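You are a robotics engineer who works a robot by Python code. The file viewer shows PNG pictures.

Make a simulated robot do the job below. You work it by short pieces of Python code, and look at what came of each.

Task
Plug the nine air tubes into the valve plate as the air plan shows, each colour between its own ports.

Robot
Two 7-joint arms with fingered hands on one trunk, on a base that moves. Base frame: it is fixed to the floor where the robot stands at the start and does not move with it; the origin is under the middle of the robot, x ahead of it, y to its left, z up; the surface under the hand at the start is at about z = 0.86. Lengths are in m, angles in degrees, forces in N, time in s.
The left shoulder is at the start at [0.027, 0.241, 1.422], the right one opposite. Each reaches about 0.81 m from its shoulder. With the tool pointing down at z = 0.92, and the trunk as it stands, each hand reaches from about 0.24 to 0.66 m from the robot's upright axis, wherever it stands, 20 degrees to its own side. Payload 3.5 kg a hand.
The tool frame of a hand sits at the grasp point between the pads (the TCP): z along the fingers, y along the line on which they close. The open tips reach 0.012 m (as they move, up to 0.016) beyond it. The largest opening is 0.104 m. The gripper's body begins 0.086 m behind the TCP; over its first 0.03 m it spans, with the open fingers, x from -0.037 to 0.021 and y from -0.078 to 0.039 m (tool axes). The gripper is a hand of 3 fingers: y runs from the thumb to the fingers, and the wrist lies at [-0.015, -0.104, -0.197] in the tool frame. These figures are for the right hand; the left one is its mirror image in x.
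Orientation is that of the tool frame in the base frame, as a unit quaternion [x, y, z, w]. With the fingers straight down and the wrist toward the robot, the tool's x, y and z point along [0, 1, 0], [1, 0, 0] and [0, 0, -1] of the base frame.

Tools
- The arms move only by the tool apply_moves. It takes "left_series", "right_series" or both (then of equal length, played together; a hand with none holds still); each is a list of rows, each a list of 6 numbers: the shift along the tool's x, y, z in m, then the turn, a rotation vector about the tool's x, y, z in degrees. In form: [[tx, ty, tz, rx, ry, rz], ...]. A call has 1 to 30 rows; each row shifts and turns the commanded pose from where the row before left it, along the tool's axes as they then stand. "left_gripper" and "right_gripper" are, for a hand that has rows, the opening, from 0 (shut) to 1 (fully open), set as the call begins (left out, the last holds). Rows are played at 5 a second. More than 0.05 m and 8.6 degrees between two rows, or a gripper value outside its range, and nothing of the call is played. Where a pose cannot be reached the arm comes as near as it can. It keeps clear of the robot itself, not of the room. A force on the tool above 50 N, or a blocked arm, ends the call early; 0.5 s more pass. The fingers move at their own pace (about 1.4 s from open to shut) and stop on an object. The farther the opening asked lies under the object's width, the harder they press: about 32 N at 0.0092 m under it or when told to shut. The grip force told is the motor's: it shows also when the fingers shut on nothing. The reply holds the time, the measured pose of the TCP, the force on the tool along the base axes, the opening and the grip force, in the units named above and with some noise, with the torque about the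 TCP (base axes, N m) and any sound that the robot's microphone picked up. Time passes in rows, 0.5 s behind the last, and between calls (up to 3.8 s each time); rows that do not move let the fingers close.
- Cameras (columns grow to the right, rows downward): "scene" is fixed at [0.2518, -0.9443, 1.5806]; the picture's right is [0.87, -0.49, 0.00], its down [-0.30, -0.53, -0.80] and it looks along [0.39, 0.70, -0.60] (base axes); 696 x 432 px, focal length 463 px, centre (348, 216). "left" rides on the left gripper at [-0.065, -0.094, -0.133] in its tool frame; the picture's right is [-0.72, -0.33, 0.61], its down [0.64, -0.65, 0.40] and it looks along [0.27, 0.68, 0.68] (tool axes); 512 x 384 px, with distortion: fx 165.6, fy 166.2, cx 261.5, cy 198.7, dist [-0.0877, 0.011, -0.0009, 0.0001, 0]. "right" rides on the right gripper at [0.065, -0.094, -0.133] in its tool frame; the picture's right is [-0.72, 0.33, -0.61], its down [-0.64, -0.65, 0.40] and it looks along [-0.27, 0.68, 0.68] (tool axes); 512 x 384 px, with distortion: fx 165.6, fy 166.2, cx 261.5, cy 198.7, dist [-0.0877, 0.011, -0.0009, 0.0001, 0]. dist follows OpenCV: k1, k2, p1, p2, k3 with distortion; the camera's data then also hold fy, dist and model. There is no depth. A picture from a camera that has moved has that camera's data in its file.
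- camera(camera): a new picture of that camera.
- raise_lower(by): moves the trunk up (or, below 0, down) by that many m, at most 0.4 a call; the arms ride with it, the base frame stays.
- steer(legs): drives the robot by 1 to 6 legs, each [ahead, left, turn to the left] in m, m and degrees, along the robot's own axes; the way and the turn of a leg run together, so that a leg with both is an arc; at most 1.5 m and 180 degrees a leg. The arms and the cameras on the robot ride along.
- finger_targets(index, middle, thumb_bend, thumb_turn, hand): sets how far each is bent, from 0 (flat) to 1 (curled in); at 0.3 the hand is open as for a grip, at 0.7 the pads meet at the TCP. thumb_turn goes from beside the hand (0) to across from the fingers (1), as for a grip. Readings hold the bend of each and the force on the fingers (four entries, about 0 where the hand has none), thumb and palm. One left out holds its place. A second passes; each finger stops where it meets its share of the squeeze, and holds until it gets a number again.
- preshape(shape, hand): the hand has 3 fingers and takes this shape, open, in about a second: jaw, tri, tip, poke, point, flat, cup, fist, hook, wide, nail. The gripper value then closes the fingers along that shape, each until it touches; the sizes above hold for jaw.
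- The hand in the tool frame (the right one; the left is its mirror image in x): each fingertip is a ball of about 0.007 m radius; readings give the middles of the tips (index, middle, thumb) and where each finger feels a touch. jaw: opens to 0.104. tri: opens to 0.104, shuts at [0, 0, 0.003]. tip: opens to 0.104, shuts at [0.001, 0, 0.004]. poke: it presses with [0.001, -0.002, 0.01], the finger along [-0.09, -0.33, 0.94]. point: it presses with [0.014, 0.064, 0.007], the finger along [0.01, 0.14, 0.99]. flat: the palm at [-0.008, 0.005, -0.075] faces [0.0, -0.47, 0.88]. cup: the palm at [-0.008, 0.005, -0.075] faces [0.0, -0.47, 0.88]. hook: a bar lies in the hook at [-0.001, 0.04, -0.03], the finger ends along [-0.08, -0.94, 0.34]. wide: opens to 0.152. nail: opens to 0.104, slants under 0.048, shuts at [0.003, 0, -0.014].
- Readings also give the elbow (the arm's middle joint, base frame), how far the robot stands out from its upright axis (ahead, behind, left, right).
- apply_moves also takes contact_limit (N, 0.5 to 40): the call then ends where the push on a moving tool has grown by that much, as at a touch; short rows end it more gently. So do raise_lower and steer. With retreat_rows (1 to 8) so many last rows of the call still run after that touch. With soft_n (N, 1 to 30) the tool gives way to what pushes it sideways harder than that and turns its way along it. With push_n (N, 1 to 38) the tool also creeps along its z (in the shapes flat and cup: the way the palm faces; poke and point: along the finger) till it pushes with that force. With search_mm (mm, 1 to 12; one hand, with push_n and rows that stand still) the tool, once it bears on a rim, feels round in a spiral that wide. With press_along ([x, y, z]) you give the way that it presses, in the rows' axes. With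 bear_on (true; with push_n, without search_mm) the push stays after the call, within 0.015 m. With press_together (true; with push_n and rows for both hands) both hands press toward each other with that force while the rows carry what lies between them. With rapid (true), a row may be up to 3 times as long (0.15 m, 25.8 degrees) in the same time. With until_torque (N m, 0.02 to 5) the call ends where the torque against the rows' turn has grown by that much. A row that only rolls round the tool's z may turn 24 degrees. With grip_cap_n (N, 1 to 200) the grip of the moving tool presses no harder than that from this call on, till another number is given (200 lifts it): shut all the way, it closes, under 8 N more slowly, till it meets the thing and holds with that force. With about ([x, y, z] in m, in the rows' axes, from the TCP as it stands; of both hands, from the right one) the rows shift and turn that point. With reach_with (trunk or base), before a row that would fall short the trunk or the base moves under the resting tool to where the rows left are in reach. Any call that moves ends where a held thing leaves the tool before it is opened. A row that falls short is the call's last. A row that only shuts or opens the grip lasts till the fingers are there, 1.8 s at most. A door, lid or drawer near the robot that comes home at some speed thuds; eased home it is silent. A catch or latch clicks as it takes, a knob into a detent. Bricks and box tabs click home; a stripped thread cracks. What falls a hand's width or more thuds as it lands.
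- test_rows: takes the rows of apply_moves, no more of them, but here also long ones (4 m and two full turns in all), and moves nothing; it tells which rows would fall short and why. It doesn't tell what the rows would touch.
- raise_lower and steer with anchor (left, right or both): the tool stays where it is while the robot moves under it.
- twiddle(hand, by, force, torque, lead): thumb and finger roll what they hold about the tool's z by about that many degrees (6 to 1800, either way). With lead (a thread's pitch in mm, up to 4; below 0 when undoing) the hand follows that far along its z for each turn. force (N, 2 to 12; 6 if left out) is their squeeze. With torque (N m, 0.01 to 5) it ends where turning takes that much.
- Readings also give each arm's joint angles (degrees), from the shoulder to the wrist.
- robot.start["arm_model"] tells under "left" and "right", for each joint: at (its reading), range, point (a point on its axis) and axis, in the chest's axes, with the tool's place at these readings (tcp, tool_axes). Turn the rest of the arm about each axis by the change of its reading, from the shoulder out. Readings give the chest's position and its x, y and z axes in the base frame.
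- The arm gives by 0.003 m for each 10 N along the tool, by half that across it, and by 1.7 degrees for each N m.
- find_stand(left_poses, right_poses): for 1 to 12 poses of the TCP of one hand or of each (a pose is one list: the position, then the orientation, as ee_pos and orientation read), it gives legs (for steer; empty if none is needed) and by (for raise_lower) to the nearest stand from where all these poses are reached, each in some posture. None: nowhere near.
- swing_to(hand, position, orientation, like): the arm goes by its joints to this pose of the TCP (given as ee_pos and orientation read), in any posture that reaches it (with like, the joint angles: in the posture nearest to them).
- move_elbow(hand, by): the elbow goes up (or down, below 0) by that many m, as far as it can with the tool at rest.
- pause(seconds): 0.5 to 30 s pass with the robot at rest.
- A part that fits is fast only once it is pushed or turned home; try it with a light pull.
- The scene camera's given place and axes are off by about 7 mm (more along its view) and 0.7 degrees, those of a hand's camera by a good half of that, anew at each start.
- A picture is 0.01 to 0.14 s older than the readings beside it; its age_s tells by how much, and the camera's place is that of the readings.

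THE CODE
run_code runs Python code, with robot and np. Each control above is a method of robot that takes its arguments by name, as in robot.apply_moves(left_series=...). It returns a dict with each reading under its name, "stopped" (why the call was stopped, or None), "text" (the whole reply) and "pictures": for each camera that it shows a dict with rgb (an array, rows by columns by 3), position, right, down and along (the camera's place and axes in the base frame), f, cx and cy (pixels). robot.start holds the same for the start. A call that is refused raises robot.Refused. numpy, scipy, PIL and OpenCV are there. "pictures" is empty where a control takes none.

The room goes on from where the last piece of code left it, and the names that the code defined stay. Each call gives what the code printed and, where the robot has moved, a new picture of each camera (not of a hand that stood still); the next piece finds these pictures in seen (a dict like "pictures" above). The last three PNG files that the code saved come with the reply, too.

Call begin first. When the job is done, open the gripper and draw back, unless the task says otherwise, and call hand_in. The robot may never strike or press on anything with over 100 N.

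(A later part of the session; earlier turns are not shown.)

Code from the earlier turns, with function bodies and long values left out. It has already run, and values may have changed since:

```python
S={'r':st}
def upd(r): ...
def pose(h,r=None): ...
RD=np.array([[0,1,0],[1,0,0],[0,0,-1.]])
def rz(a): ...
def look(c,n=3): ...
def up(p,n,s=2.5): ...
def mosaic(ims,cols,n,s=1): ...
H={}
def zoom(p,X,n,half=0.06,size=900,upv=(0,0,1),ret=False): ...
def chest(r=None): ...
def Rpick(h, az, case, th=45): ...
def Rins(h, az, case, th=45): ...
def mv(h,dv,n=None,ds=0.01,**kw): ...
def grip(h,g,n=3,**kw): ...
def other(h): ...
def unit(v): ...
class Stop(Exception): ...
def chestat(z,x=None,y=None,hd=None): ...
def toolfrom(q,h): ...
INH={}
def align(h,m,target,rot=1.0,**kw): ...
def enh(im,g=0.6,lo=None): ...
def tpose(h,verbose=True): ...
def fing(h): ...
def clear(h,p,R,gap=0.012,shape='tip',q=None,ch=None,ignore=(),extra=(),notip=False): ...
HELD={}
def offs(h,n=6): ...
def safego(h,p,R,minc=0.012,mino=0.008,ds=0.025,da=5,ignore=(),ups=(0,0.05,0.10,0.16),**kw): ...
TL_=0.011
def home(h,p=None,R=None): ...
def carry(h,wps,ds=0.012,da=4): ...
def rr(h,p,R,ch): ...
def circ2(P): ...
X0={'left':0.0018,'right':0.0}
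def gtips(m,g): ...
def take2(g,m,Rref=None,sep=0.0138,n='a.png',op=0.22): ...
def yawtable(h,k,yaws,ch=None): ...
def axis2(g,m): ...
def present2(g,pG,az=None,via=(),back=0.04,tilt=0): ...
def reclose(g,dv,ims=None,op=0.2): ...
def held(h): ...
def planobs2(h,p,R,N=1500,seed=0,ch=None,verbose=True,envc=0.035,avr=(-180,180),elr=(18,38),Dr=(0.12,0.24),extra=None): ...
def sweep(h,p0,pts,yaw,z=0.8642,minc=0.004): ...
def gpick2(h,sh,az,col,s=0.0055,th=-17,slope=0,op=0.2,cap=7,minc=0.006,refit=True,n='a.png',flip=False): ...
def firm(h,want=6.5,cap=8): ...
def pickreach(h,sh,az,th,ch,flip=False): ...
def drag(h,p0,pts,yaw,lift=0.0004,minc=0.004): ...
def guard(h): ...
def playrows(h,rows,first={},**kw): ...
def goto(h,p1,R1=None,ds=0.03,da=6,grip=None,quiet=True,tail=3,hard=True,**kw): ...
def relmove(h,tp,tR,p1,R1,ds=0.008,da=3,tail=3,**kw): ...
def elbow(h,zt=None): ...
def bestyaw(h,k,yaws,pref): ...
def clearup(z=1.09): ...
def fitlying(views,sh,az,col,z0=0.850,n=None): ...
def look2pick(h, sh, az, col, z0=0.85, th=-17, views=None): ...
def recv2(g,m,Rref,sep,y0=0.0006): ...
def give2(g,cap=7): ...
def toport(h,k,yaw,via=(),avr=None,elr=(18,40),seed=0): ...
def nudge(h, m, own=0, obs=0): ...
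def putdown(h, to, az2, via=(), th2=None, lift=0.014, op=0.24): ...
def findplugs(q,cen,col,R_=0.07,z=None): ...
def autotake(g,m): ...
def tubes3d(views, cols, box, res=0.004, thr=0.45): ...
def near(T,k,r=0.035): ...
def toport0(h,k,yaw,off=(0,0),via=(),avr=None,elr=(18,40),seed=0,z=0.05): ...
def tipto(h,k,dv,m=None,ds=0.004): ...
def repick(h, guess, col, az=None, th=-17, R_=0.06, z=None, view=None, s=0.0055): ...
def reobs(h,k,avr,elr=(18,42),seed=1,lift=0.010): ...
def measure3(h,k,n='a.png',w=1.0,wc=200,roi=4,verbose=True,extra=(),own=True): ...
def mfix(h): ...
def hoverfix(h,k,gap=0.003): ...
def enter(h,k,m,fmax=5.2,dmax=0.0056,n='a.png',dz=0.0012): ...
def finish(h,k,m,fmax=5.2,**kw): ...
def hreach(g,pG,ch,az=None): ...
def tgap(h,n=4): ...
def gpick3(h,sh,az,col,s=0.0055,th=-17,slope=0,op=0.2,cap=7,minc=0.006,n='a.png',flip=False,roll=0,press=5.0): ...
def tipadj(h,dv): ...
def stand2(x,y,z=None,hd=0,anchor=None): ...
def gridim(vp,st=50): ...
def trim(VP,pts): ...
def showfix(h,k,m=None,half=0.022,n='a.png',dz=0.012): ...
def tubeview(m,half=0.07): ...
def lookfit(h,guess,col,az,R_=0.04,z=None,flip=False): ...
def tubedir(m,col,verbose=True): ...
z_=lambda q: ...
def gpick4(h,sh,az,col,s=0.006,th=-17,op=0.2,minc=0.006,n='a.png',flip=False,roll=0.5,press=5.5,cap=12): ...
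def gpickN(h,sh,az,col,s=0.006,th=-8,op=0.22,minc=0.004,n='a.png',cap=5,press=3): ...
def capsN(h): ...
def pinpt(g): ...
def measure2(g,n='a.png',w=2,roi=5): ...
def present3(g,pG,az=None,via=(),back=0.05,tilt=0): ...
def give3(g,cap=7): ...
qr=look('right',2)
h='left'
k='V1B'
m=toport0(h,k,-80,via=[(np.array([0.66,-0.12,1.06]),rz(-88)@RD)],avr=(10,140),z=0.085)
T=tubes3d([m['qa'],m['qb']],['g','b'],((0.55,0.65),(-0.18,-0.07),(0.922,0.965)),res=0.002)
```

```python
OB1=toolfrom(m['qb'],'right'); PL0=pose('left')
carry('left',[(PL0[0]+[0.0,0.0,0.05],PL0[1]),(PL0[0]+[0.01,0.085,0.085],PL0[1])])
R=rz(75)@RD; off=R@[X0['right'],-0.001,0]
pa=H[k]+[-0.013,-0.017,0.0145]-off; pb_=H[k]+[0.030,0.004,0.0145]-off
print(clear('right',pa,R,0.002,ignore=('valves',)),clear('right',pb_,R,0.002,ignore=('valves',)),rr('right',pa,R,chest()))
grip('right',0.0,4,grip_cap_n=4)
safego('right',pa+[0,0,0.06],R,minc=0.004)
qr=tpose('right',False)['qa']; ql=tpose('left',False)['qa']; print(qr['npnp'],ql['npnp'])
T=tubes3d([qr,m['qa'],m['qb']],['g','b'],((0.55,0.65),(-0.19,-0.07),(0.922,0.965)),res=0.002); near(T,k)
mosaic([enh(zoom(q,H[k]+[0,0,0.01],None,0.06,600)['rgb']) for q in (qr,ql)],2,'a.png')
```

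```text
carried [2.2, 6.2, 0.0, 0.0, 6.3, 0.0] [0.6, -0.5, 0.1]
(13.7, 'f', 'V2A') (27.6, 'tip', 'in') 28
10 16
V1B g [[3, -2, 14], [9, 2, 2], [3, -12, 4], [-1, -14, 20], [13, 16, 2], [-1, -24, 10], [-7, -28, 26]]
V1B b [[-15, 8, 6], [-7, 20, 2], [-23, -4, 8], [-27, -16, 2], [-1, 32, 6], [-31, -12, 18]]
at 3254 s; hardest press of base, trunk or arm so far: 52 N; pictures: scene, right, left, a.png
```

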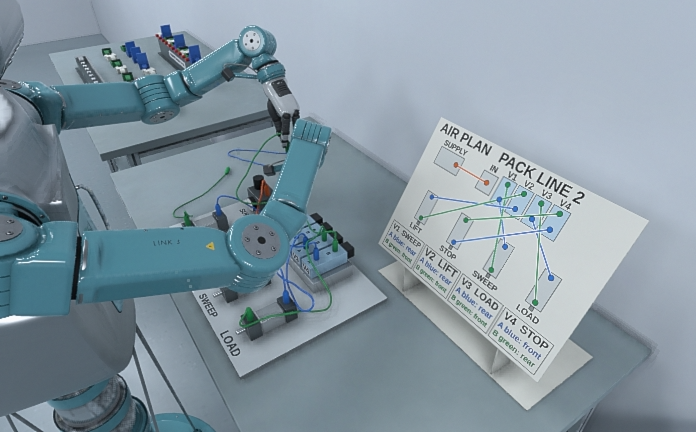

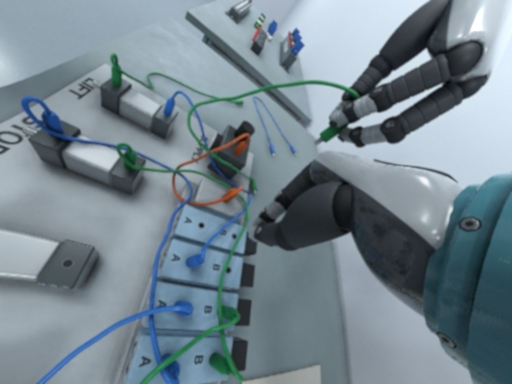

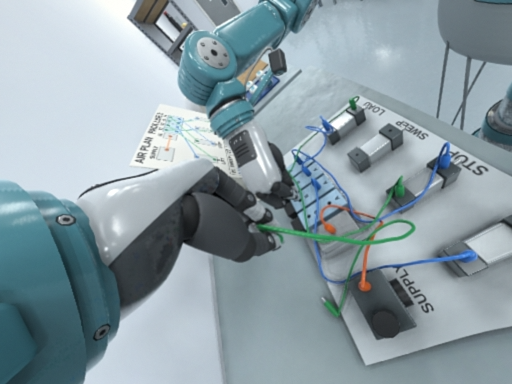

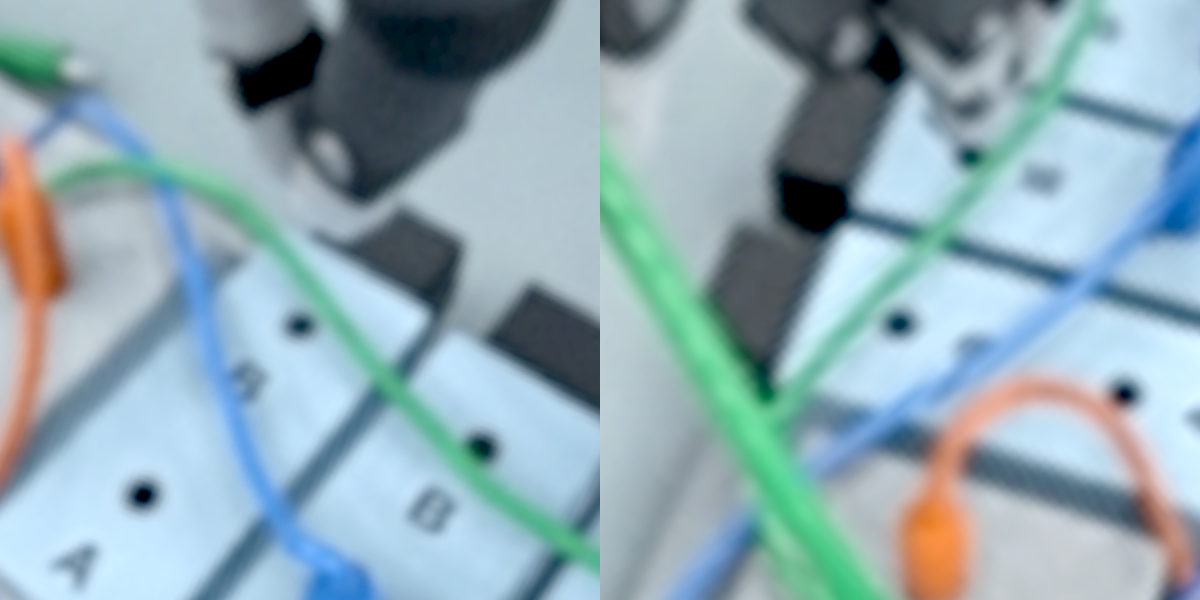

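```python
m_=tpose('right',False); relmove('right',m_['tp'],m_['tR'],pa+[0,0,0.014],R,ds=0.008)
m_=tpose('right',False); r=relmove('right',m_['tp'],m_['tR'],pa,R,ds=0.004,contact_limit=3); print(r['stopped'],r['right_force'])
if not r['stopped']:
    m_=tpose('right',False); r=relmove('right',m_['tp'],m_['tR'],pb_+[0.004,0,0],R,ds=0.004,contact_limit=4,tail=1); print(r['stopped'],r['right_force'])
mv('right',[-0.008,0,0.002]); mv('right',[-0.02,-0.02,0.06])
qr=tpose('right',False)['qa']; ql=tpose('left',False)['qa']
T=tubes3d([qr,ql],['g','b'],((0.55,0.65),(-0.19,-0.07),(0.922,0.965)),res=0.002); near(T,k); near(T,'V2B')
mosaic([enh(zoom(q,H[k]+[0,0,0.01],None,0.06,600)['rgb']) for q in (qr,ql)],2,'a.png')
```

```text
None [0.1, 0.0, -0.1]
None [-0.8, -0.8, 0.0]
V1B g [[1, 0, 36], [5, -6, 22], [5, -14, 8], [13, 8, 4], [9, 14, 16], [-3, -18, 34], [5, 22, 30], [-1, -26, 20]]
V1B b [[-13, 8, 2], [-19, 8, 16], [-21, -4, 2], [-9, 20, 10], [-25, -10, 20], [-1, 30, 2], [-27, -16, 6], [-3, 32, 16]]
V2B g [[-1, 1, 2], [-7, -5, 18], [-5, 9, 14], [-11, 1, 30], [-5, -13, 6], [-15, 3, 44], [-15, -11, 38], [-7, 17, 26]]
at 3271 s; hardest press of base, trunk or arm so far: 52 N; pictures: scene, right, a.png
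```

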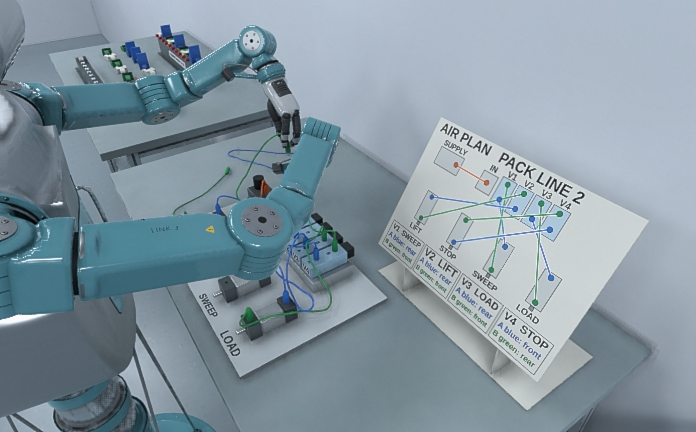

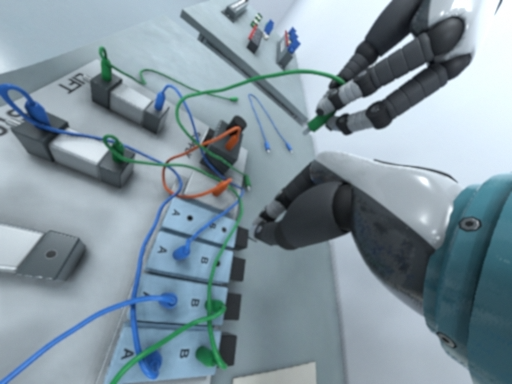

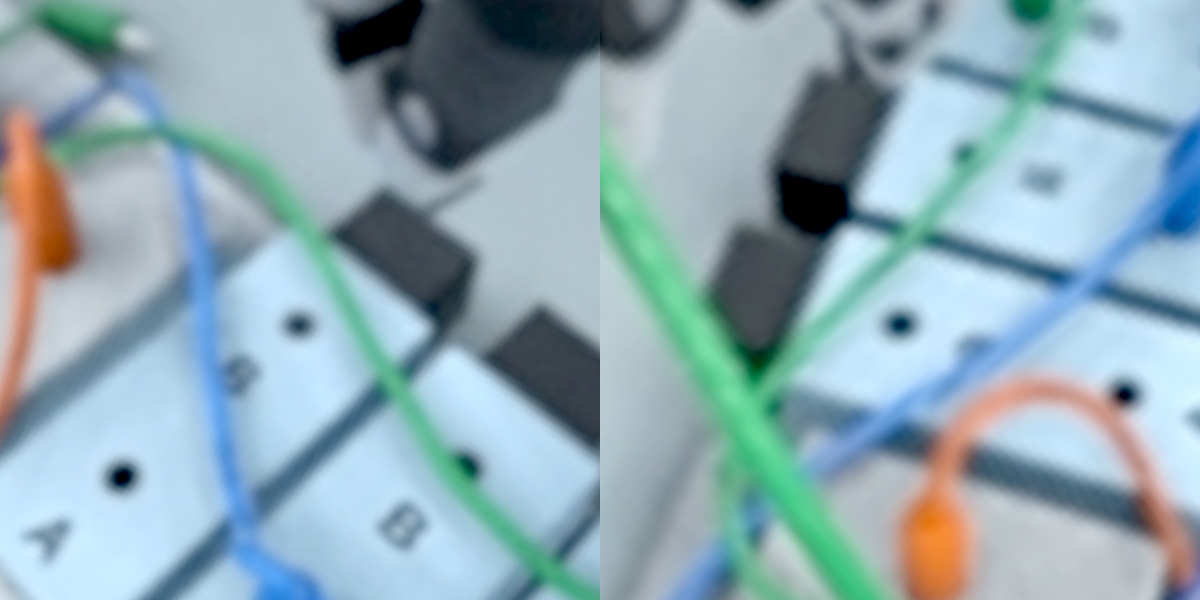

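```python
grip('right',0.2,2,grip_cap_n=200)
safego('right',OB1[0],OB1[1])
carry('left',[(PL0[0]+[0.0,0.0,0.05],PL0[1]),(PL0[0],PL0[1])])
c=circ2(S['r'][h+'_fingertips']); INH[h]=(np.array([X0[h]+c[0]*1e-3,c[1]*1e-3-0.0005,0.025]),np.array([0,0,1.]))
m=measure3(h,k,roi=6,n=None,own=False); EX=[(m['qb'],m['tp'],m['tR'])]
p_,R_=pose(h)
ob=planobs3(h,p_,R_,avr=(-25,25),elr=(8,30),N=1500,seed=1,Dr=(0.12,0.26),azo_=65)
safego('right',ob[0],ob[1])
m=measure3(h,k,roi=5,n='a.png',extra=EX,own=False,w=0.5,wc=40)
```

```text
carried [3.6, 8.1, 0.0, 0.0, 7.1, 0.0] [0.9, 0.5, -0.5]
pnp 13 6 d [ 0.187  0.539 -0.821] rms 0.081 inhand [ 12.  -16.5  28.2] [ 0.28  -0.494  0.823] circ [ 1.3 -1.2 10.6] tip-hole [ 2.9 22.6 47.8]
obs score 0.331 av -2 (own 65) el 21 D 0.181 nf 13 margin 14 [ 0.5007 -0.2604  0.9806] [-0.06 -0.6  -0.8 ] 323
pnp 13 8 d [ 0.051  0.123 -0.991] rms 0.097 inhand [ 2.6 -1.3 25.5] [ 0.072 -0.108  0.991] circ [ 1.3 -1.2 10.6] tip-hole [-5.1  0.9 49.1]
at 3285 s; hardest press of base, trunk or arm so far: 52 N; pictures: scene, right, left, a.png
```

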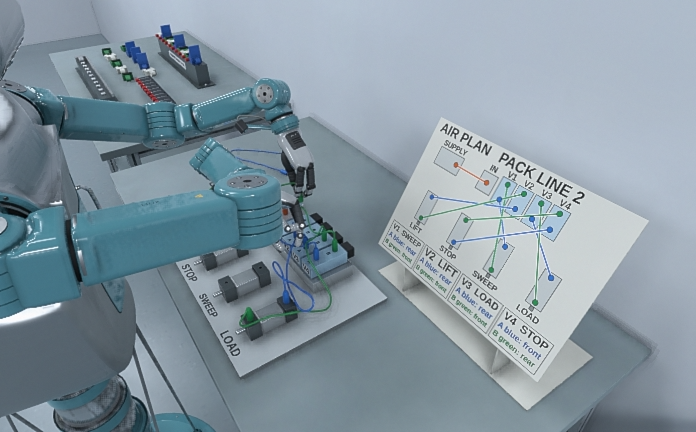

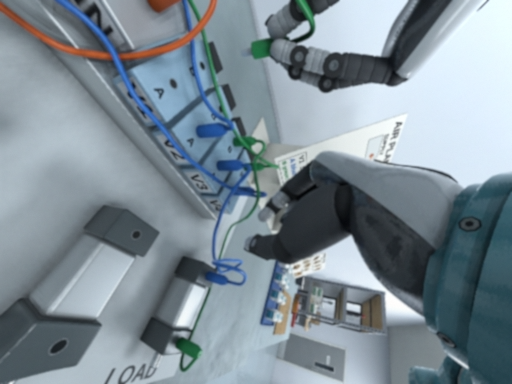

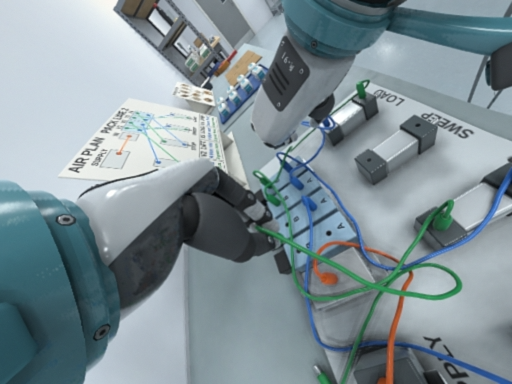

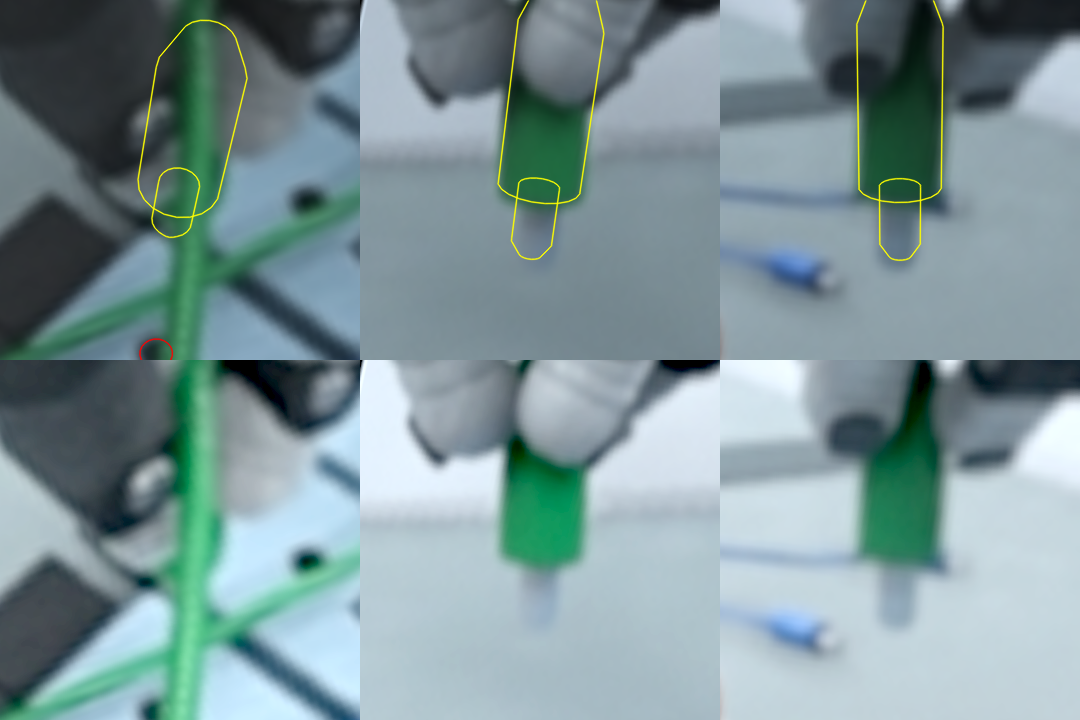

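```python
VP=[zoom(q,m['sh']-0.001*m['d'],None,0.026,360) for q in (m['qa'],m['qb'],EX[0][0])]
T,e1=trim(VP,[None,(178,266),(176,267)]); Sh,e3=trim(VP,[None,(181,193),(179,196)])
print((T-H[k])*1e3,e1,(Sh-H[k])*1e3,e3,unit(T-Sh),np.linalg.norm(T-Sh))
d=unit(np.array([-0.012,0.04,-1.0])); tip=T.copy(); tip[2]=Sh[2]-TL_; sh=tip-TL_*d
INH[h]=(m['tR'].T@(sh-m['tp']),m['tR'].T@d); print(INH[h])
ob=planobs2(h,H[k]+[0,0,0.04],pose(h)[1],avr=(10,100),elr=(24,45),N=1800,seed=4) or planobs3(h,H[k]+[0,0,0.04],pose(h)[1],avr=(-20,100),elr=(24,45),N=1800,seed=4,azo_=-70)
safego('right',ob[0],ob[1])
m=mfix(h); align(h,m,H[k]+[-0.006,-0.003,0.03],rot=1.0)
tipto(h,k,[-6,-3,3.0],ds=0.004); print(S['r']['left_force'])
tipto(h,k,[0,0,3.0],ds=0.003); print(S['r']['left_force'],fing(h))
m=showfix(h,k,half=0.026,dz=0.012)
```

```text
[-6.2346 -0.2826 47.6051] [0.5163343558481507, 0.5191709975364396] [-5.8751 -0.7665 58.7299] [1.1940952434253218, 1.196712638927531] [-0.0323  0.0434 -0.9985] 0.011141166599373515
(array([ 0.0021, -0.0011,  0.0268]), array([-0.0039, -0.0372,  0.9993]))
obs score 0.450 av 65 (own -45) el 33 D 0.213 nf 11 margin 48 [ 0.6659 -0.2591  0.9697] [ 0.43 -0.23 -0.87] 118
[0.4, -0.1, 0.0]
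[0.6, -0.8, -0.4] tips=[[-0.0089, 0.0016, 0.0031], [0.0077, 0.0073, 0.0058], [-0.0006, -0.0116, 0.0036]] ff=[3.5, 8.1, 0.0, 0.0, 7.2, 0.0] g=5.2 w=0.0 F=[0.6, -0.8, -0.4]
pnp 10 7 tip [ 0.2 -0.3  2.6] [ 0.    -0.002 -1.   ]
at 3294 s; hardest press of base, trunk or arm so far: 52 N; pictures: scene, right, left, a.png
```

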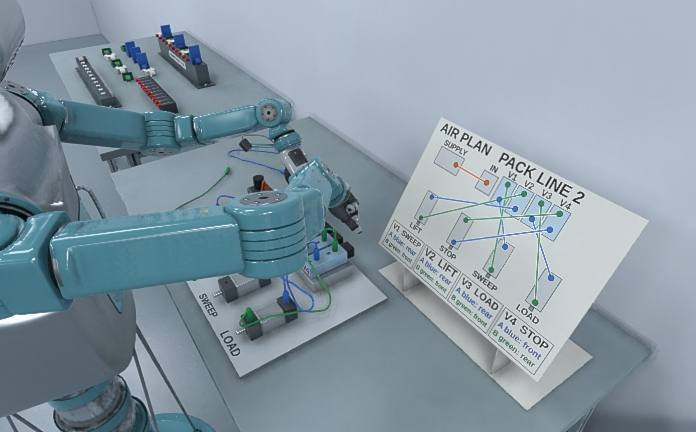

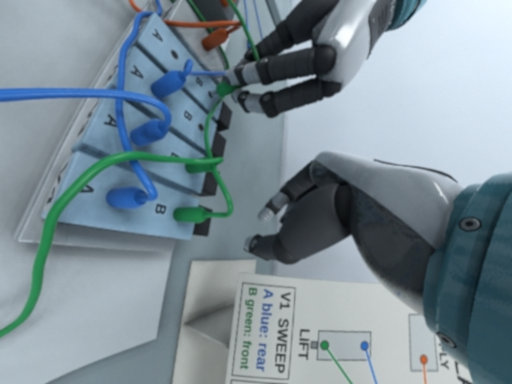

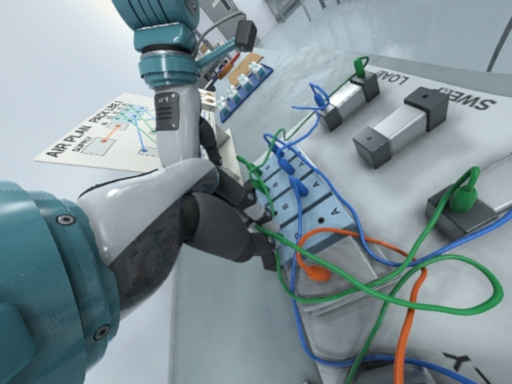

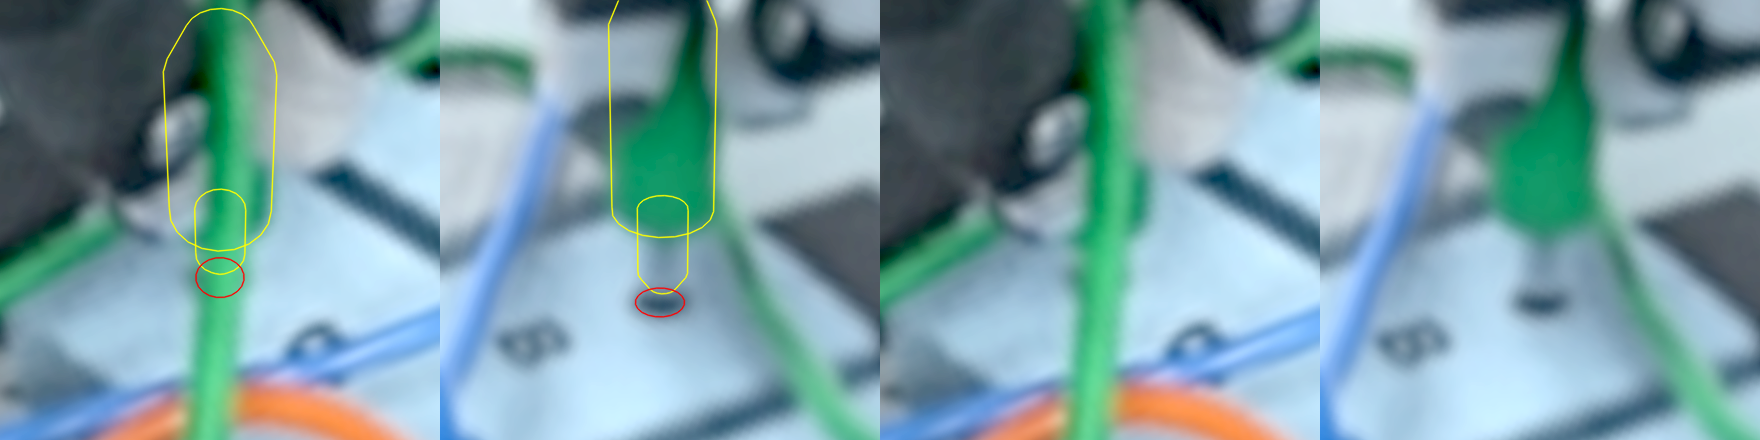

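```python
m=tipadj(h,0.4*unit(np.cross(unit(m['tip']-m['qb']['position']),[0,0,1])))
m=finish(h,k,m,yaw=-80)
```

```text
[0.5, -0.4, 2.6] F0.5 | [-0.3, 0.1, 2.6] F0.0 | [-0.3, 0.2, 1.5] F0.2 | [0.6, -0.5, 0.4] F0.0 | [-0.3, 0.1, -0.7] F0.0 | [-0.1, -0.1, -1.5] F0.9 | [0.0, -0.3, -2.4] F2.4 | [-0.0, -0.3, -3.0] F3.2 | [0.1, -0.7, -4.1] F4.5 | [0.5, -0.2, -5.1] F3.8 | [-0.0, -0.6, -5.8] F5.4 [] 
tips=[[-0.0087, 0.0005, 0.0033], [0.0077, 0.0073, 0.0058], [-0.0013, -0.0112, 0.0033]] ff=[3.6, 9.1, 0.0, 0.0, 9.4, 0.0] g=7.6 w=0.0 F=[0.0, -0.5, 5.6] [ 1.6 -1.2 10.4]
at [ 0.5  0.2 -0.1] [0.0, 0.1, 0.0, 0.0, 0.1, 0.0]
tips=[[-0.0093, 0.0098, 0.0043], [0.0083, 0.0105, 0.0039], [0.0005, -0.0096, 0.0033]] ff=[3.7, 3.3, 0.0, 0.0, 5.9, 0.1] g=6.4 w=0.005 F=[-0.3, -0.3, 0.6] [-0.2  2.2 11.8]
[0.4, 0.6, 25.7] F[0.0, 0.9, -0.6] c[-0.5, 2.8, 11.3] | [0.4, 0.4, 25.4] F[-0.3, 1.5, 1.5] c[-0.5, 2.8, 11.3] | [0.2, 0.1, 25.0] F[-0.6, 1.5, 5.2] c[-0.1, 2.6, 11.1] | [0.2, 0.0, 24.7] F[-0.5, 2.1, 8.2] c[-0.1, 2.6, 11.1] | [0.3, -0.1, 24.3] F[-1.2, 1.4, 10.3] c[-0.1, 2.6, 11.1] | [-0.1, -0.1, 23.4] F[-0.4, 3.1, 13.3] c[-0.1, 2.6, 11.1] | [0.8, -0.2, 22.7] F[-1.4, 3.6, 13.9] c[-0.0, 1.7, 10.5] | [0.3, -0.0, 21.2] F[-0.1, 3.5, 16.8] c[-0.0, 1.7, 10.5] | [0.3, 0.7, 17.7] F[0.4, 3.1, 12.6] c[0.5, 2.1, 10.8]
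SNAP tips=[[-0.0088, 0.0075, 0.0022], [0.0089, 0.0089, 0.0035], [0.0009, -0.0087, 0.0033]] ff=[7.0, 7.3, 0.0, 0.0, 16.4, 0.0] g=14.1 w=0.0045 F=[0.4, 3.1, 12.6]
shift None [0.5939, -0.1272, 1.0055] tips=[[-0.0089, 0.0193, 0.0041], [0.0095, 0.0203, 0.0043], [0.0006, -0.0208, 0.0033]] ff=[0.0, 0.0, 0.0, 0.0, 0.1, 0.0] g=0.0 w=0.0256 F=[-0.6, -0.6, -0.5] []
at 3320 s; hardest press of base, trunk or arm so far: 52 N; pictures: scene, left, b.png, a.png
```

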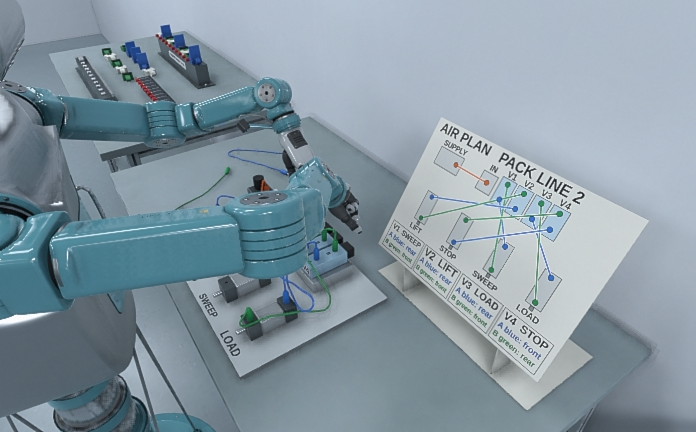

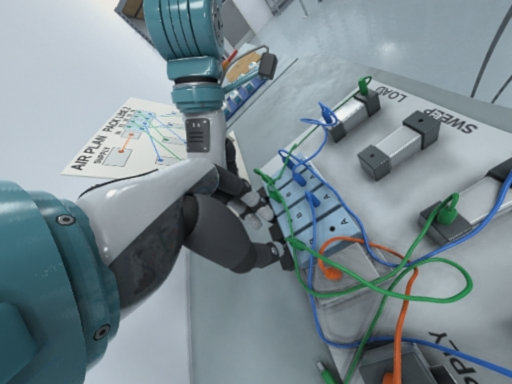

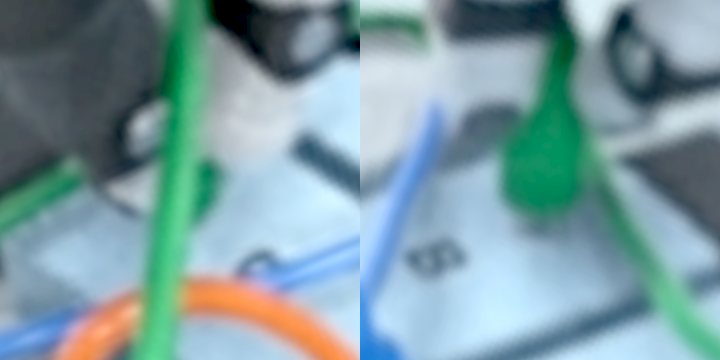

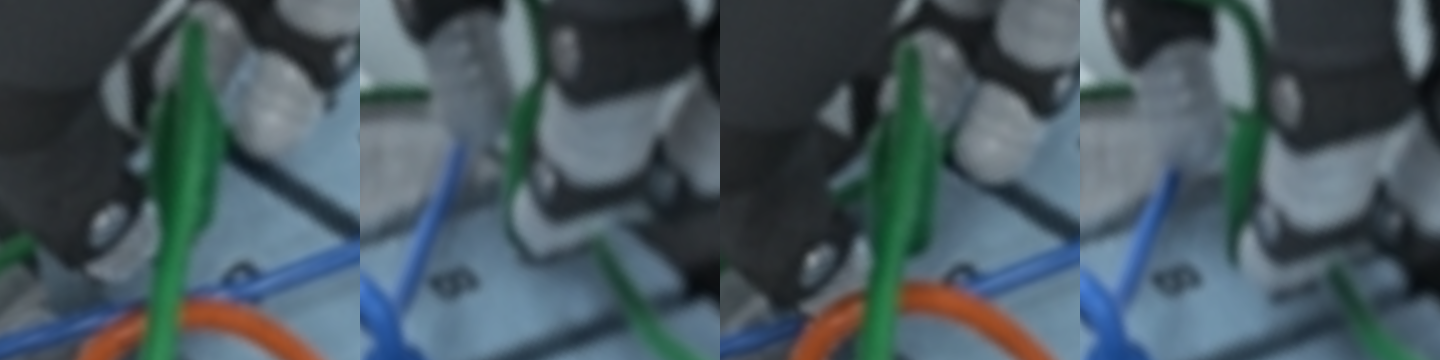

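```python
clearup(1.09)
home('left',[0.54,0.06,1.13],Rins('left',-90,2,60))
home('right',[0.52,-0.42,1.13],Rins('right',80,2,60))
for b in ((0.05,0.2,0),(0.05,0.3,0),(0.05,0.2,15)):
    ch=chestat(1.24,*b); print(b,pickreach('right',(0.67,0.19),-70,-8,ch),pickreach('right',(0.775,0.27),-45,-8,ch))
stand2(0.05,0.30,1.24,0)
s2,a2=lookfit2('right',(0.67,0.19),'b',-70,R_=0.05,th=-5)
```

```text
elbow right None [0.2329, -0.6681, 1.1266] [45.4, 53.9, -19.0, 125.3, 61.3, -83.7, 65.6]
(0.05, 0.2, 0) 27 -1
(0.05, 0.3, 0) 45 -1
(0.05, 0.2, 15) 52 -1
steer None [0.0499, 0.2915, -1.0]
trunk None
[0.0868, 0.2935, 1.2406] [0.5535, 0.5379, 1.1144] [0.5292, 0.06, 1.1127]
pnp 0 [([0.683, 0.19, 0.856], -67, 395)]
[0.6827 0.1891 0.8562] -67.5 0.11
at 3342 s; hardest press of base, trunk or arm so far: 52 N; pictures: scene, right, left, b.png
```

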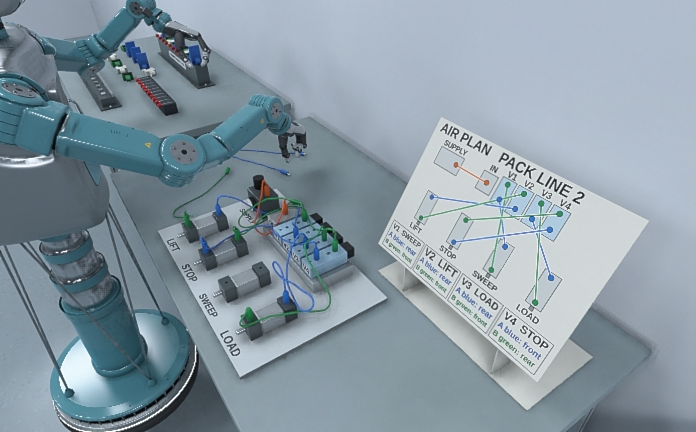

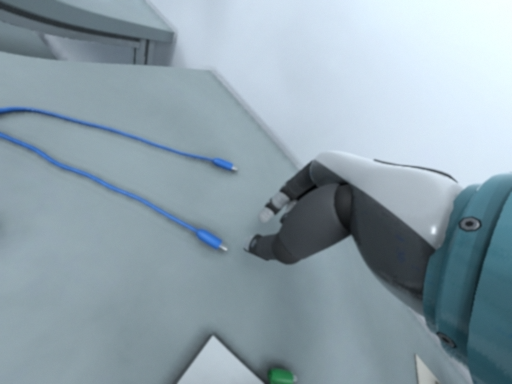

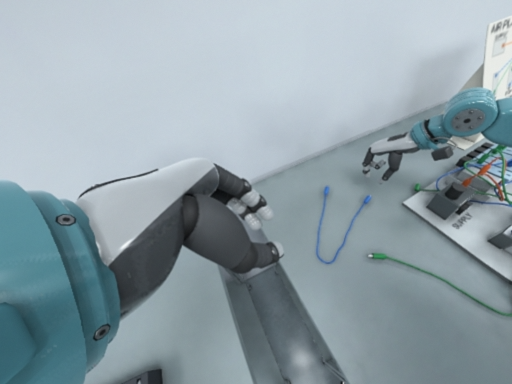

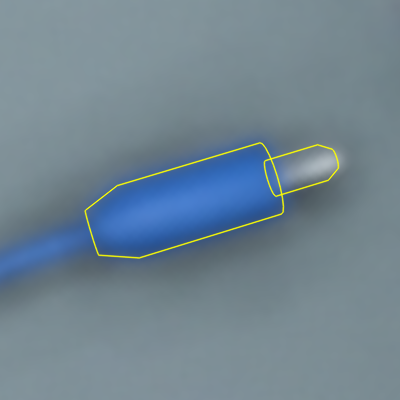

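```python
gpickN('right',s2,a2,'b',s=0.0055,th=-8); HELD['right']['s']=0.0055
grip('right',0.0,3,grip_cap_n=7); offs('right',6)
```

```text
[[0.0016, 0.0181, -0.0141], [-0.0089, -0.0042, -0.0467], [0.0024, -0.0201, -0.0146]]
touch True [-0.5 -0.7 -0.4] [0.0, 0.0, 0.0, 0.1, 3.2, 0.1] [-0.6, -1.4, 3.8] [None, None, [-0.0027, -0.0217, -0.0082]]
closed tips=[[0.0021, 0.0103, -0.0137], [-0.0094, -0.0026, -0.0556], [0.0025, -0.0135, -0.016]] ff=[7.1, 0.0, 0.0, 0.1, 5.6, 0.1] g=4.8 w=0.0081 F=[-0.9, -0.2, 2.7] [[0.0034, 0.0066, -0.0118], None, [0.0028, -0.0068, -0.0146]]
tips=[[0.0034, 0.0106, -0.0134], [-0.009, -0.0021, -0.0572], [0.0031, -0.0118, -0.0151]] ff=[4.3, 0.0, 0.0, 0.0, 4.2, 0.0] g=5.2 w=0.0074 F=[0.4, 1.0, 0.2] [[0.0029, 0.0052, -0.0143], None, [0.0031, -0.0064, -0.0147]]
contact offset mm (index,thumb) [-1.7  0.2] plug offset ~-1.5 gap 21.7 Tn [-14.7 -15.2] Cn [-13.  -15.4] Ty [ 5.1 -7.3] [4.6, 0.0, 0.1, 0.0, 4.5, 0.1]
contact offset mm (index,thumb) [-0.4  1.4] plug offset ~1.0 gap 22.5 Tn [-14.6 -15. ] Cn [-14.3 -16.4] Ty [ 4.6 -7.8] [6.8, 0.0, 0.1, 0.0, 6.8, 0.0]
at 3360 s; hardest press of base, trunk or arm so far: 52 N; pictures: scene, right, a.png
```

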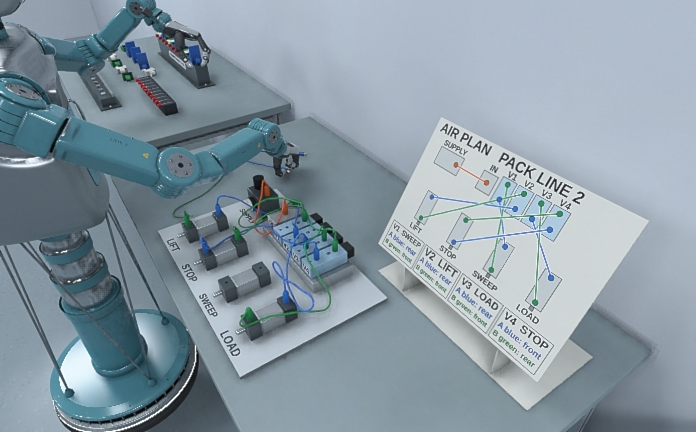

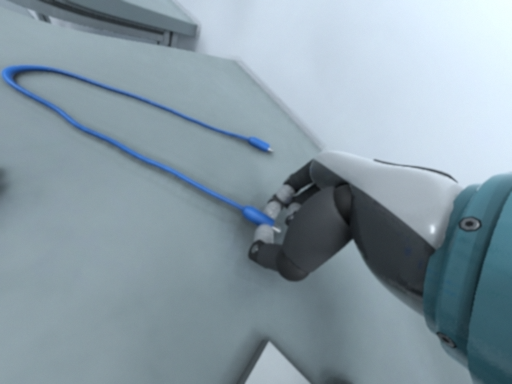

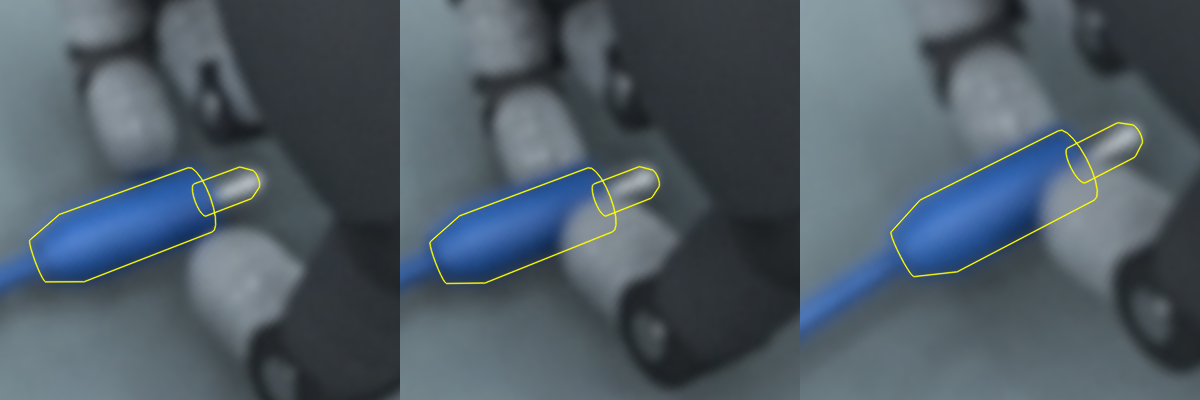

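```python
for b in ((0.06,0.16,0),(0.06,0.08,0),(0.06,0.16,-12)):
    ch=chestat(1.24,*b); print(b,[(pG,[(az,hreach('right',pG,ch,az)) for az in (85,95)]) for pG in ((0.66,0.15,1.05),(0.63,0.15,1.05))])
```

```text
(0.06, 0.16, 0) [((0.66, 0.15, 1.05), [(85, (55, 23, 20)), (95, (49, 38, 40))]), ((0.63, 0.15, 1.05), [(85, (51, 38, 40)), (95, (53, 37, 36))])]
(0.06, 0.08, 0) [((0.66, 0.15, 1.05), [(85, (45, 31, 25)), (95, (44, 48, 47))]), ((0.63, 0.15, 1.05), [(85, (43, 43, 36)), (95, (48, 49, 49))])]
(0.06, 0.16, -12) [((0.66, 0.15, 1.05), [(85, (38, 53, 46)), (95, (32, 41, 35))]), ((0.63, 0.15, 1.05), [(85, (42, 52, 52)), (95, (38, 42, 37))])]
at 3360 s; hardest press of base, trunk or arm so far: 52 N; pictures: none, as the robot has not moved
```

```python
R0=pose('right')[1]
carry('right',[(np.array([0.68,0.19,0.90]),R0),(np.array([0.67,0.17,1.0]),Rpick('right',-80,2,-15))],ds=0.008)
stand2(0.055,0.09,1.25,0,anchor='right'); offs('right',4)
m=present3('right',[0.66,0.16,1.05],az=92,via=[(np.array([0.665,0.165,1.04]),Rins('right',95,2,45))],back=0.06)
offs('right',4); tubeview(m); tubedir(m,'b')
```

```text
carried [6.3, 0.1, 0.0, 0.0, 6.3, 0.1] [-1.1, 0.2, -0.4]
steer None [0.0564, 0.0934, -0.7]
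[0.0934, 0.0925, 1.2396] [0.5586, 0.3403, 1.1148] [0.6672, 0.1715, 1.0007]
contact offset mm (index,thumb) [-1.7  1.1] plug offset ~-0.6 gap 21.7 Tn [-14.1 -15.2] Cn [-12.4 -16.4] Ty [ 5.  -7.7] [6.4, 0.1, 0.0, 0.1, 6.1, 0.0]
carried [6.4, 0.1, 0.0, 0.1, 6.3, 0.0] [0.3, -0.7, -0.4]
pnp 0 4 rms 0.13 giver frame [ -0.7  -1.  -14.4] [-0.969  0.009 -0.246] s 6.4 off 1.7 | in receiver [ 0.7 -1.4 63.5] [0.008 0.023 1.   ]
tips=[[0.0035, 0.0104, -0.0129], [-0.0084, -0.0015, -0.0592], [0.0035, -0.0125, -0.0162]] ff=[8.1, 0.1, 0.0, 0.0, 8.1, 0.0] g=6.9 w=0.0064 F=[-0.5, 0.4, 0.0]
contact offset mm (index,thumb) [-0.4  0.9] plug offset ~0.5 gap 22.2 Tn [-13.7 -15.3] Cn [-13.3 -16.2] Ty [ 4.7 -7.6] [7.2, 0.0, 0.1, 0.0, 7.3, 0.1]
r,height,angle from thumb (+ = toward tool +x) [(12, 21, -21, 104), (20, 23, -34, 72), (28, 22, -35, 44), (36, 19, -33, 29), (45, 15, -34, 31)]
at 3388 s; hardest press of base, trunk or arm so far: 52 N; pictures: scene, right, left, a.png, b.png
```

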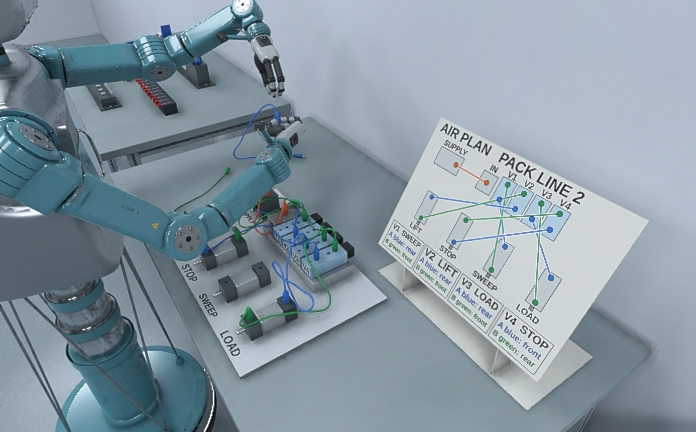

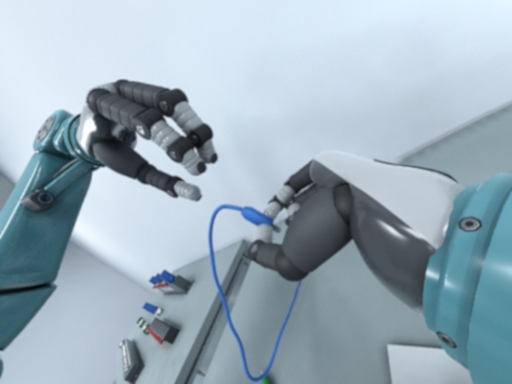

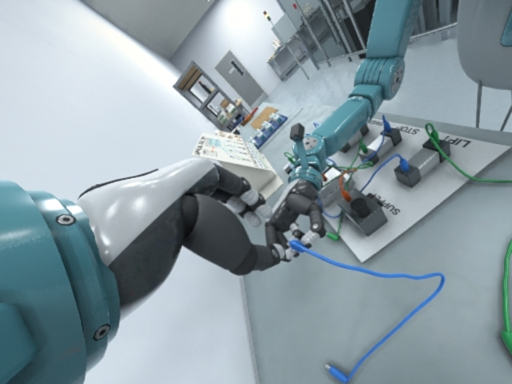

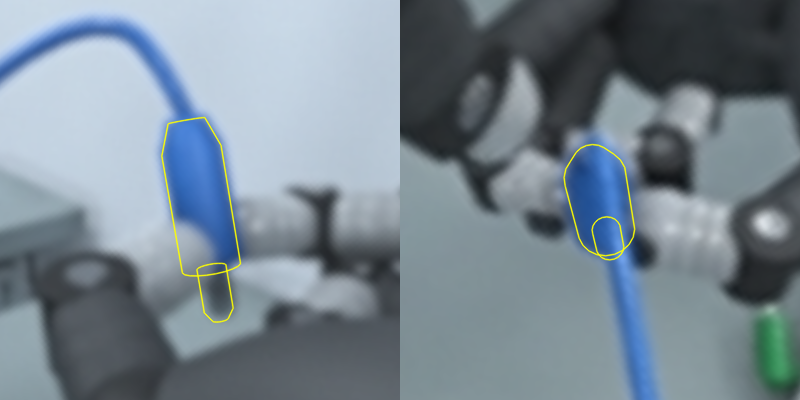

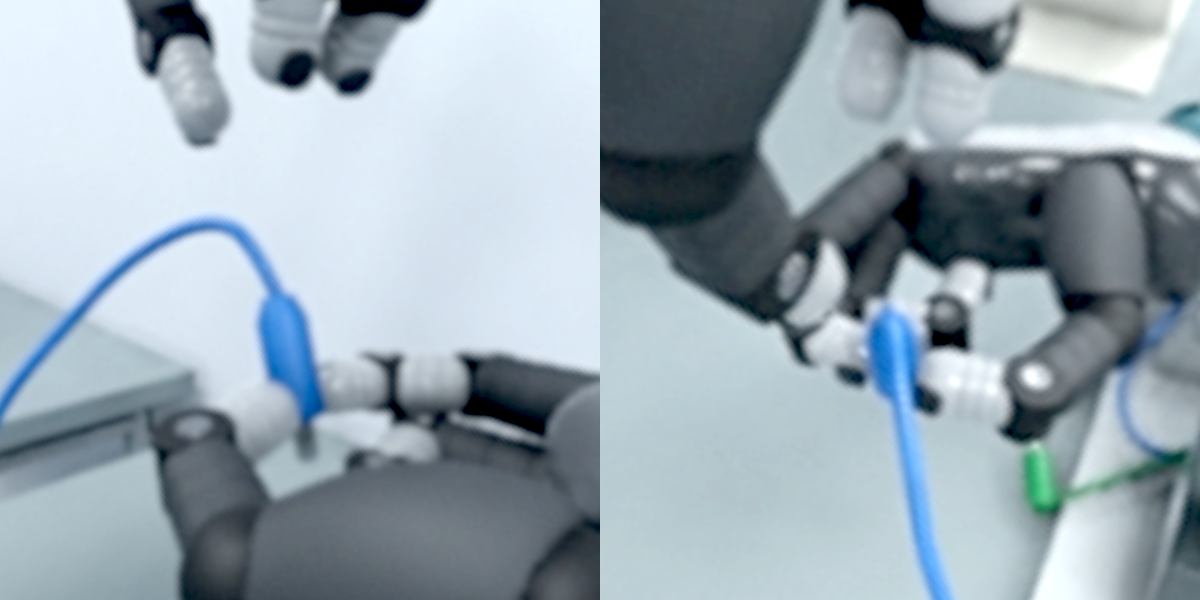

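```python
def autotake2(g,m,sep=0.013):
    h=other(g); m,ims=take2(g,m,m['Rref'],sep=sep)
    for i in range(3):
        r=S['r']; ff=r[h+'_finger forces']; c=circ2(r[h+'_fingertips']); F=np.linalg.norm(r[h+'_mean force'])
        if min(ff[0],ff[1],ff[4])>0.7 and abs(c[0])<2.0 and abs(c[1]-0.5)<3.2 and 11.0<c[2]<13.0 and F<2.6: print('grip ok',c,round(F,1)); return True
        if i==2 or abs(c[0])>5 or abs(c[1])>6 or not held(g): raise Stop('uneven')
        reclose(g,[c[0]*0.8e-3,(c[1]-0.5)*0.7e-3,-0.0015*(F>2.6)])
m['Rref']=rz(-8)@m['Rref']
ok=autotake2('right',m)
give3('right')
safego('right',[0.58,-0.12,1.13],Rins('right',90,2,45))
```

```text
pnp 0 3 rms 0.14 giver frame [ -0.2  -1.5 -14.6] [-0.971  0.009 -0.238] s 5.6 off 0.8 | in receiver [ 3.1  0.8 33.6] [ 0.016 -0.016  1.   ]
at [ 0.3  1.  -0.2] ff [0.1, 0.0, 0.0, 0.1, 0.0, 0.0] [7.4, 0.0, 0.0, 0.0, 7.4, 0.0]
recv tips=[[-0.0093, 0.0067, 0.0043], [0.0083, 0.0078, 0.0034], [0.0004, -0.0123, 0.0028]] ff=[0.9, 2.8, 0.0, 0.1, 3.6, 0.0] g=3.2 w=0.0028 F=[-0.6, 0.6, 0.6] [-0.  -0.5 11.8]
giver tips=[[0.0027, 0.0088, -0.0139], [-0.0084, -0.0015, -0.0592], [0.0015, -0.0144, -0.0158]] ff=[6.4, 0.0, 0.0, 0.0, 6.9, 0.0] g=6.9 w=0.0065 F=[0.1, -0.1, -0.2]
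grip ok [-0.  -0.5 11.8] 0.5
recv tips=[[-0.0081, 0.0073, 0.004], [0.0091, 0.0096, 0.0045], [0.0011, -0.0125, 0.0027]] ff=[1.7, 3.7, 0.0, 0.0, 5.1, 0.0] g=4.4 w=0.0024 F=[0.0, -0.5, 0.7] [ 1.7 -0.2 12.3]
elbow up right 1.002 -> 1.0518 None
at 3414 s; hardest press of base, trunk or arm so far: 52 N; pictures: scene, right, left, a.png
```

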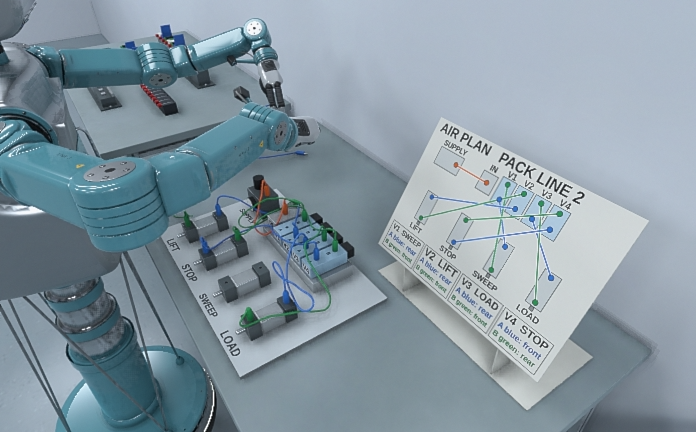

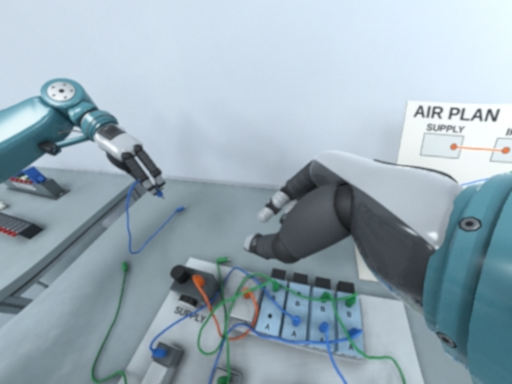

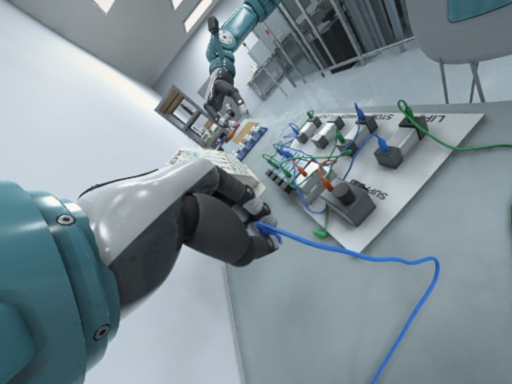

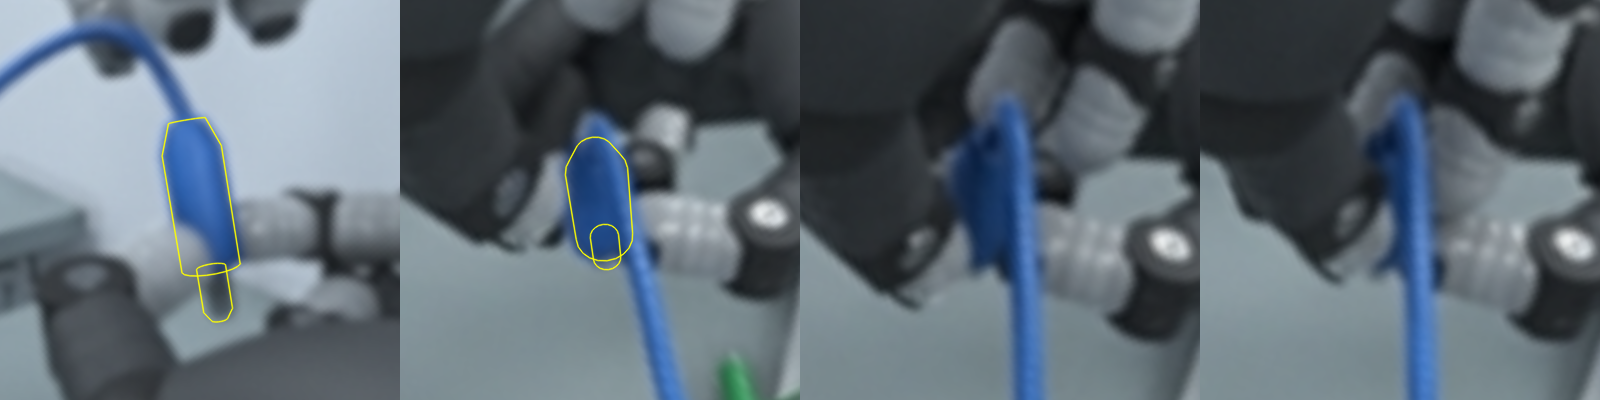

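```python
h='left';k='V1A'
Rl=rz(-92)@RD
carry('left',[(np.array([0.63,0.06,1.08]),Rl)])
stand2(0.03,-0.06,1.25,0,anchor='left')
carry('left',[(np.array([0.58,-0.07,1.08]),Rl)])
stand2(0.01,-0.17,1.25,0,anchor='left')
carry('left',[(np.array([0.545,-0.145,1.07]),Rl)],ds=0.008)
print(yawtable(h,k,range(-110,-29,10)),fing(h))
qr=look('right',2); up(qr,'a.png',2)
```

```text
carried [1.3, 3.5, 0.0, 0.0, 4.5, 0.1] [0.3, 0.3, 0.4]
steer None [0.0317, -0.056, -0.2]
[0.0678, -0.0608, 1.2405] [0.631, 0.0625, 1.0817] [0.5549, -0.2756, 1.1278]
carried [1.5, 3.1, 0.0, 0.0, 4.8, 0.1] [-0.4, -0.4, -0.1]
steer None [0.0089, -0.1715, -0.6]
[0.0454, -0.1715, 1.2403] [0.5808, -0.0688, 1.0793] [0.5321, -0.3866, 1.128]
carried [2.0, 3.8, 0.0, 0.0, 5.1, 0.0] [-0.6, -0.8, -0.6]
[(-110, 36, 3.2, 'V2A'), (-100, 36, 3.9, 'V2A'), (-90, 40, 6.4, 'V2A'), (-80, 43, 6.5, 'V2A'), (-70, 50, 5.0, 'V2A'), (-60, 51, 5.2, 'V2A'), (-50, 50, 7.3, 'V2A'), (-40, 47, 8.4, 'valves'), (-30, 43, 7.2, 'V1B')] tips=[[-0.0089, 0.007, 0.0049], [0.0094, 0.0078, 0.0056], [0.001, -0.0113, 0.0033]] ff=[2.0, 3.8, 0.0, 0.0, 5.1, 0.0] g=4.7 w=0.0035 F=[-0.6, -0.8, -0.6]
at 3429 s; hardest press of base, trunk or arm so far: 52 N; pictures: scene, right, left, a.png
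```

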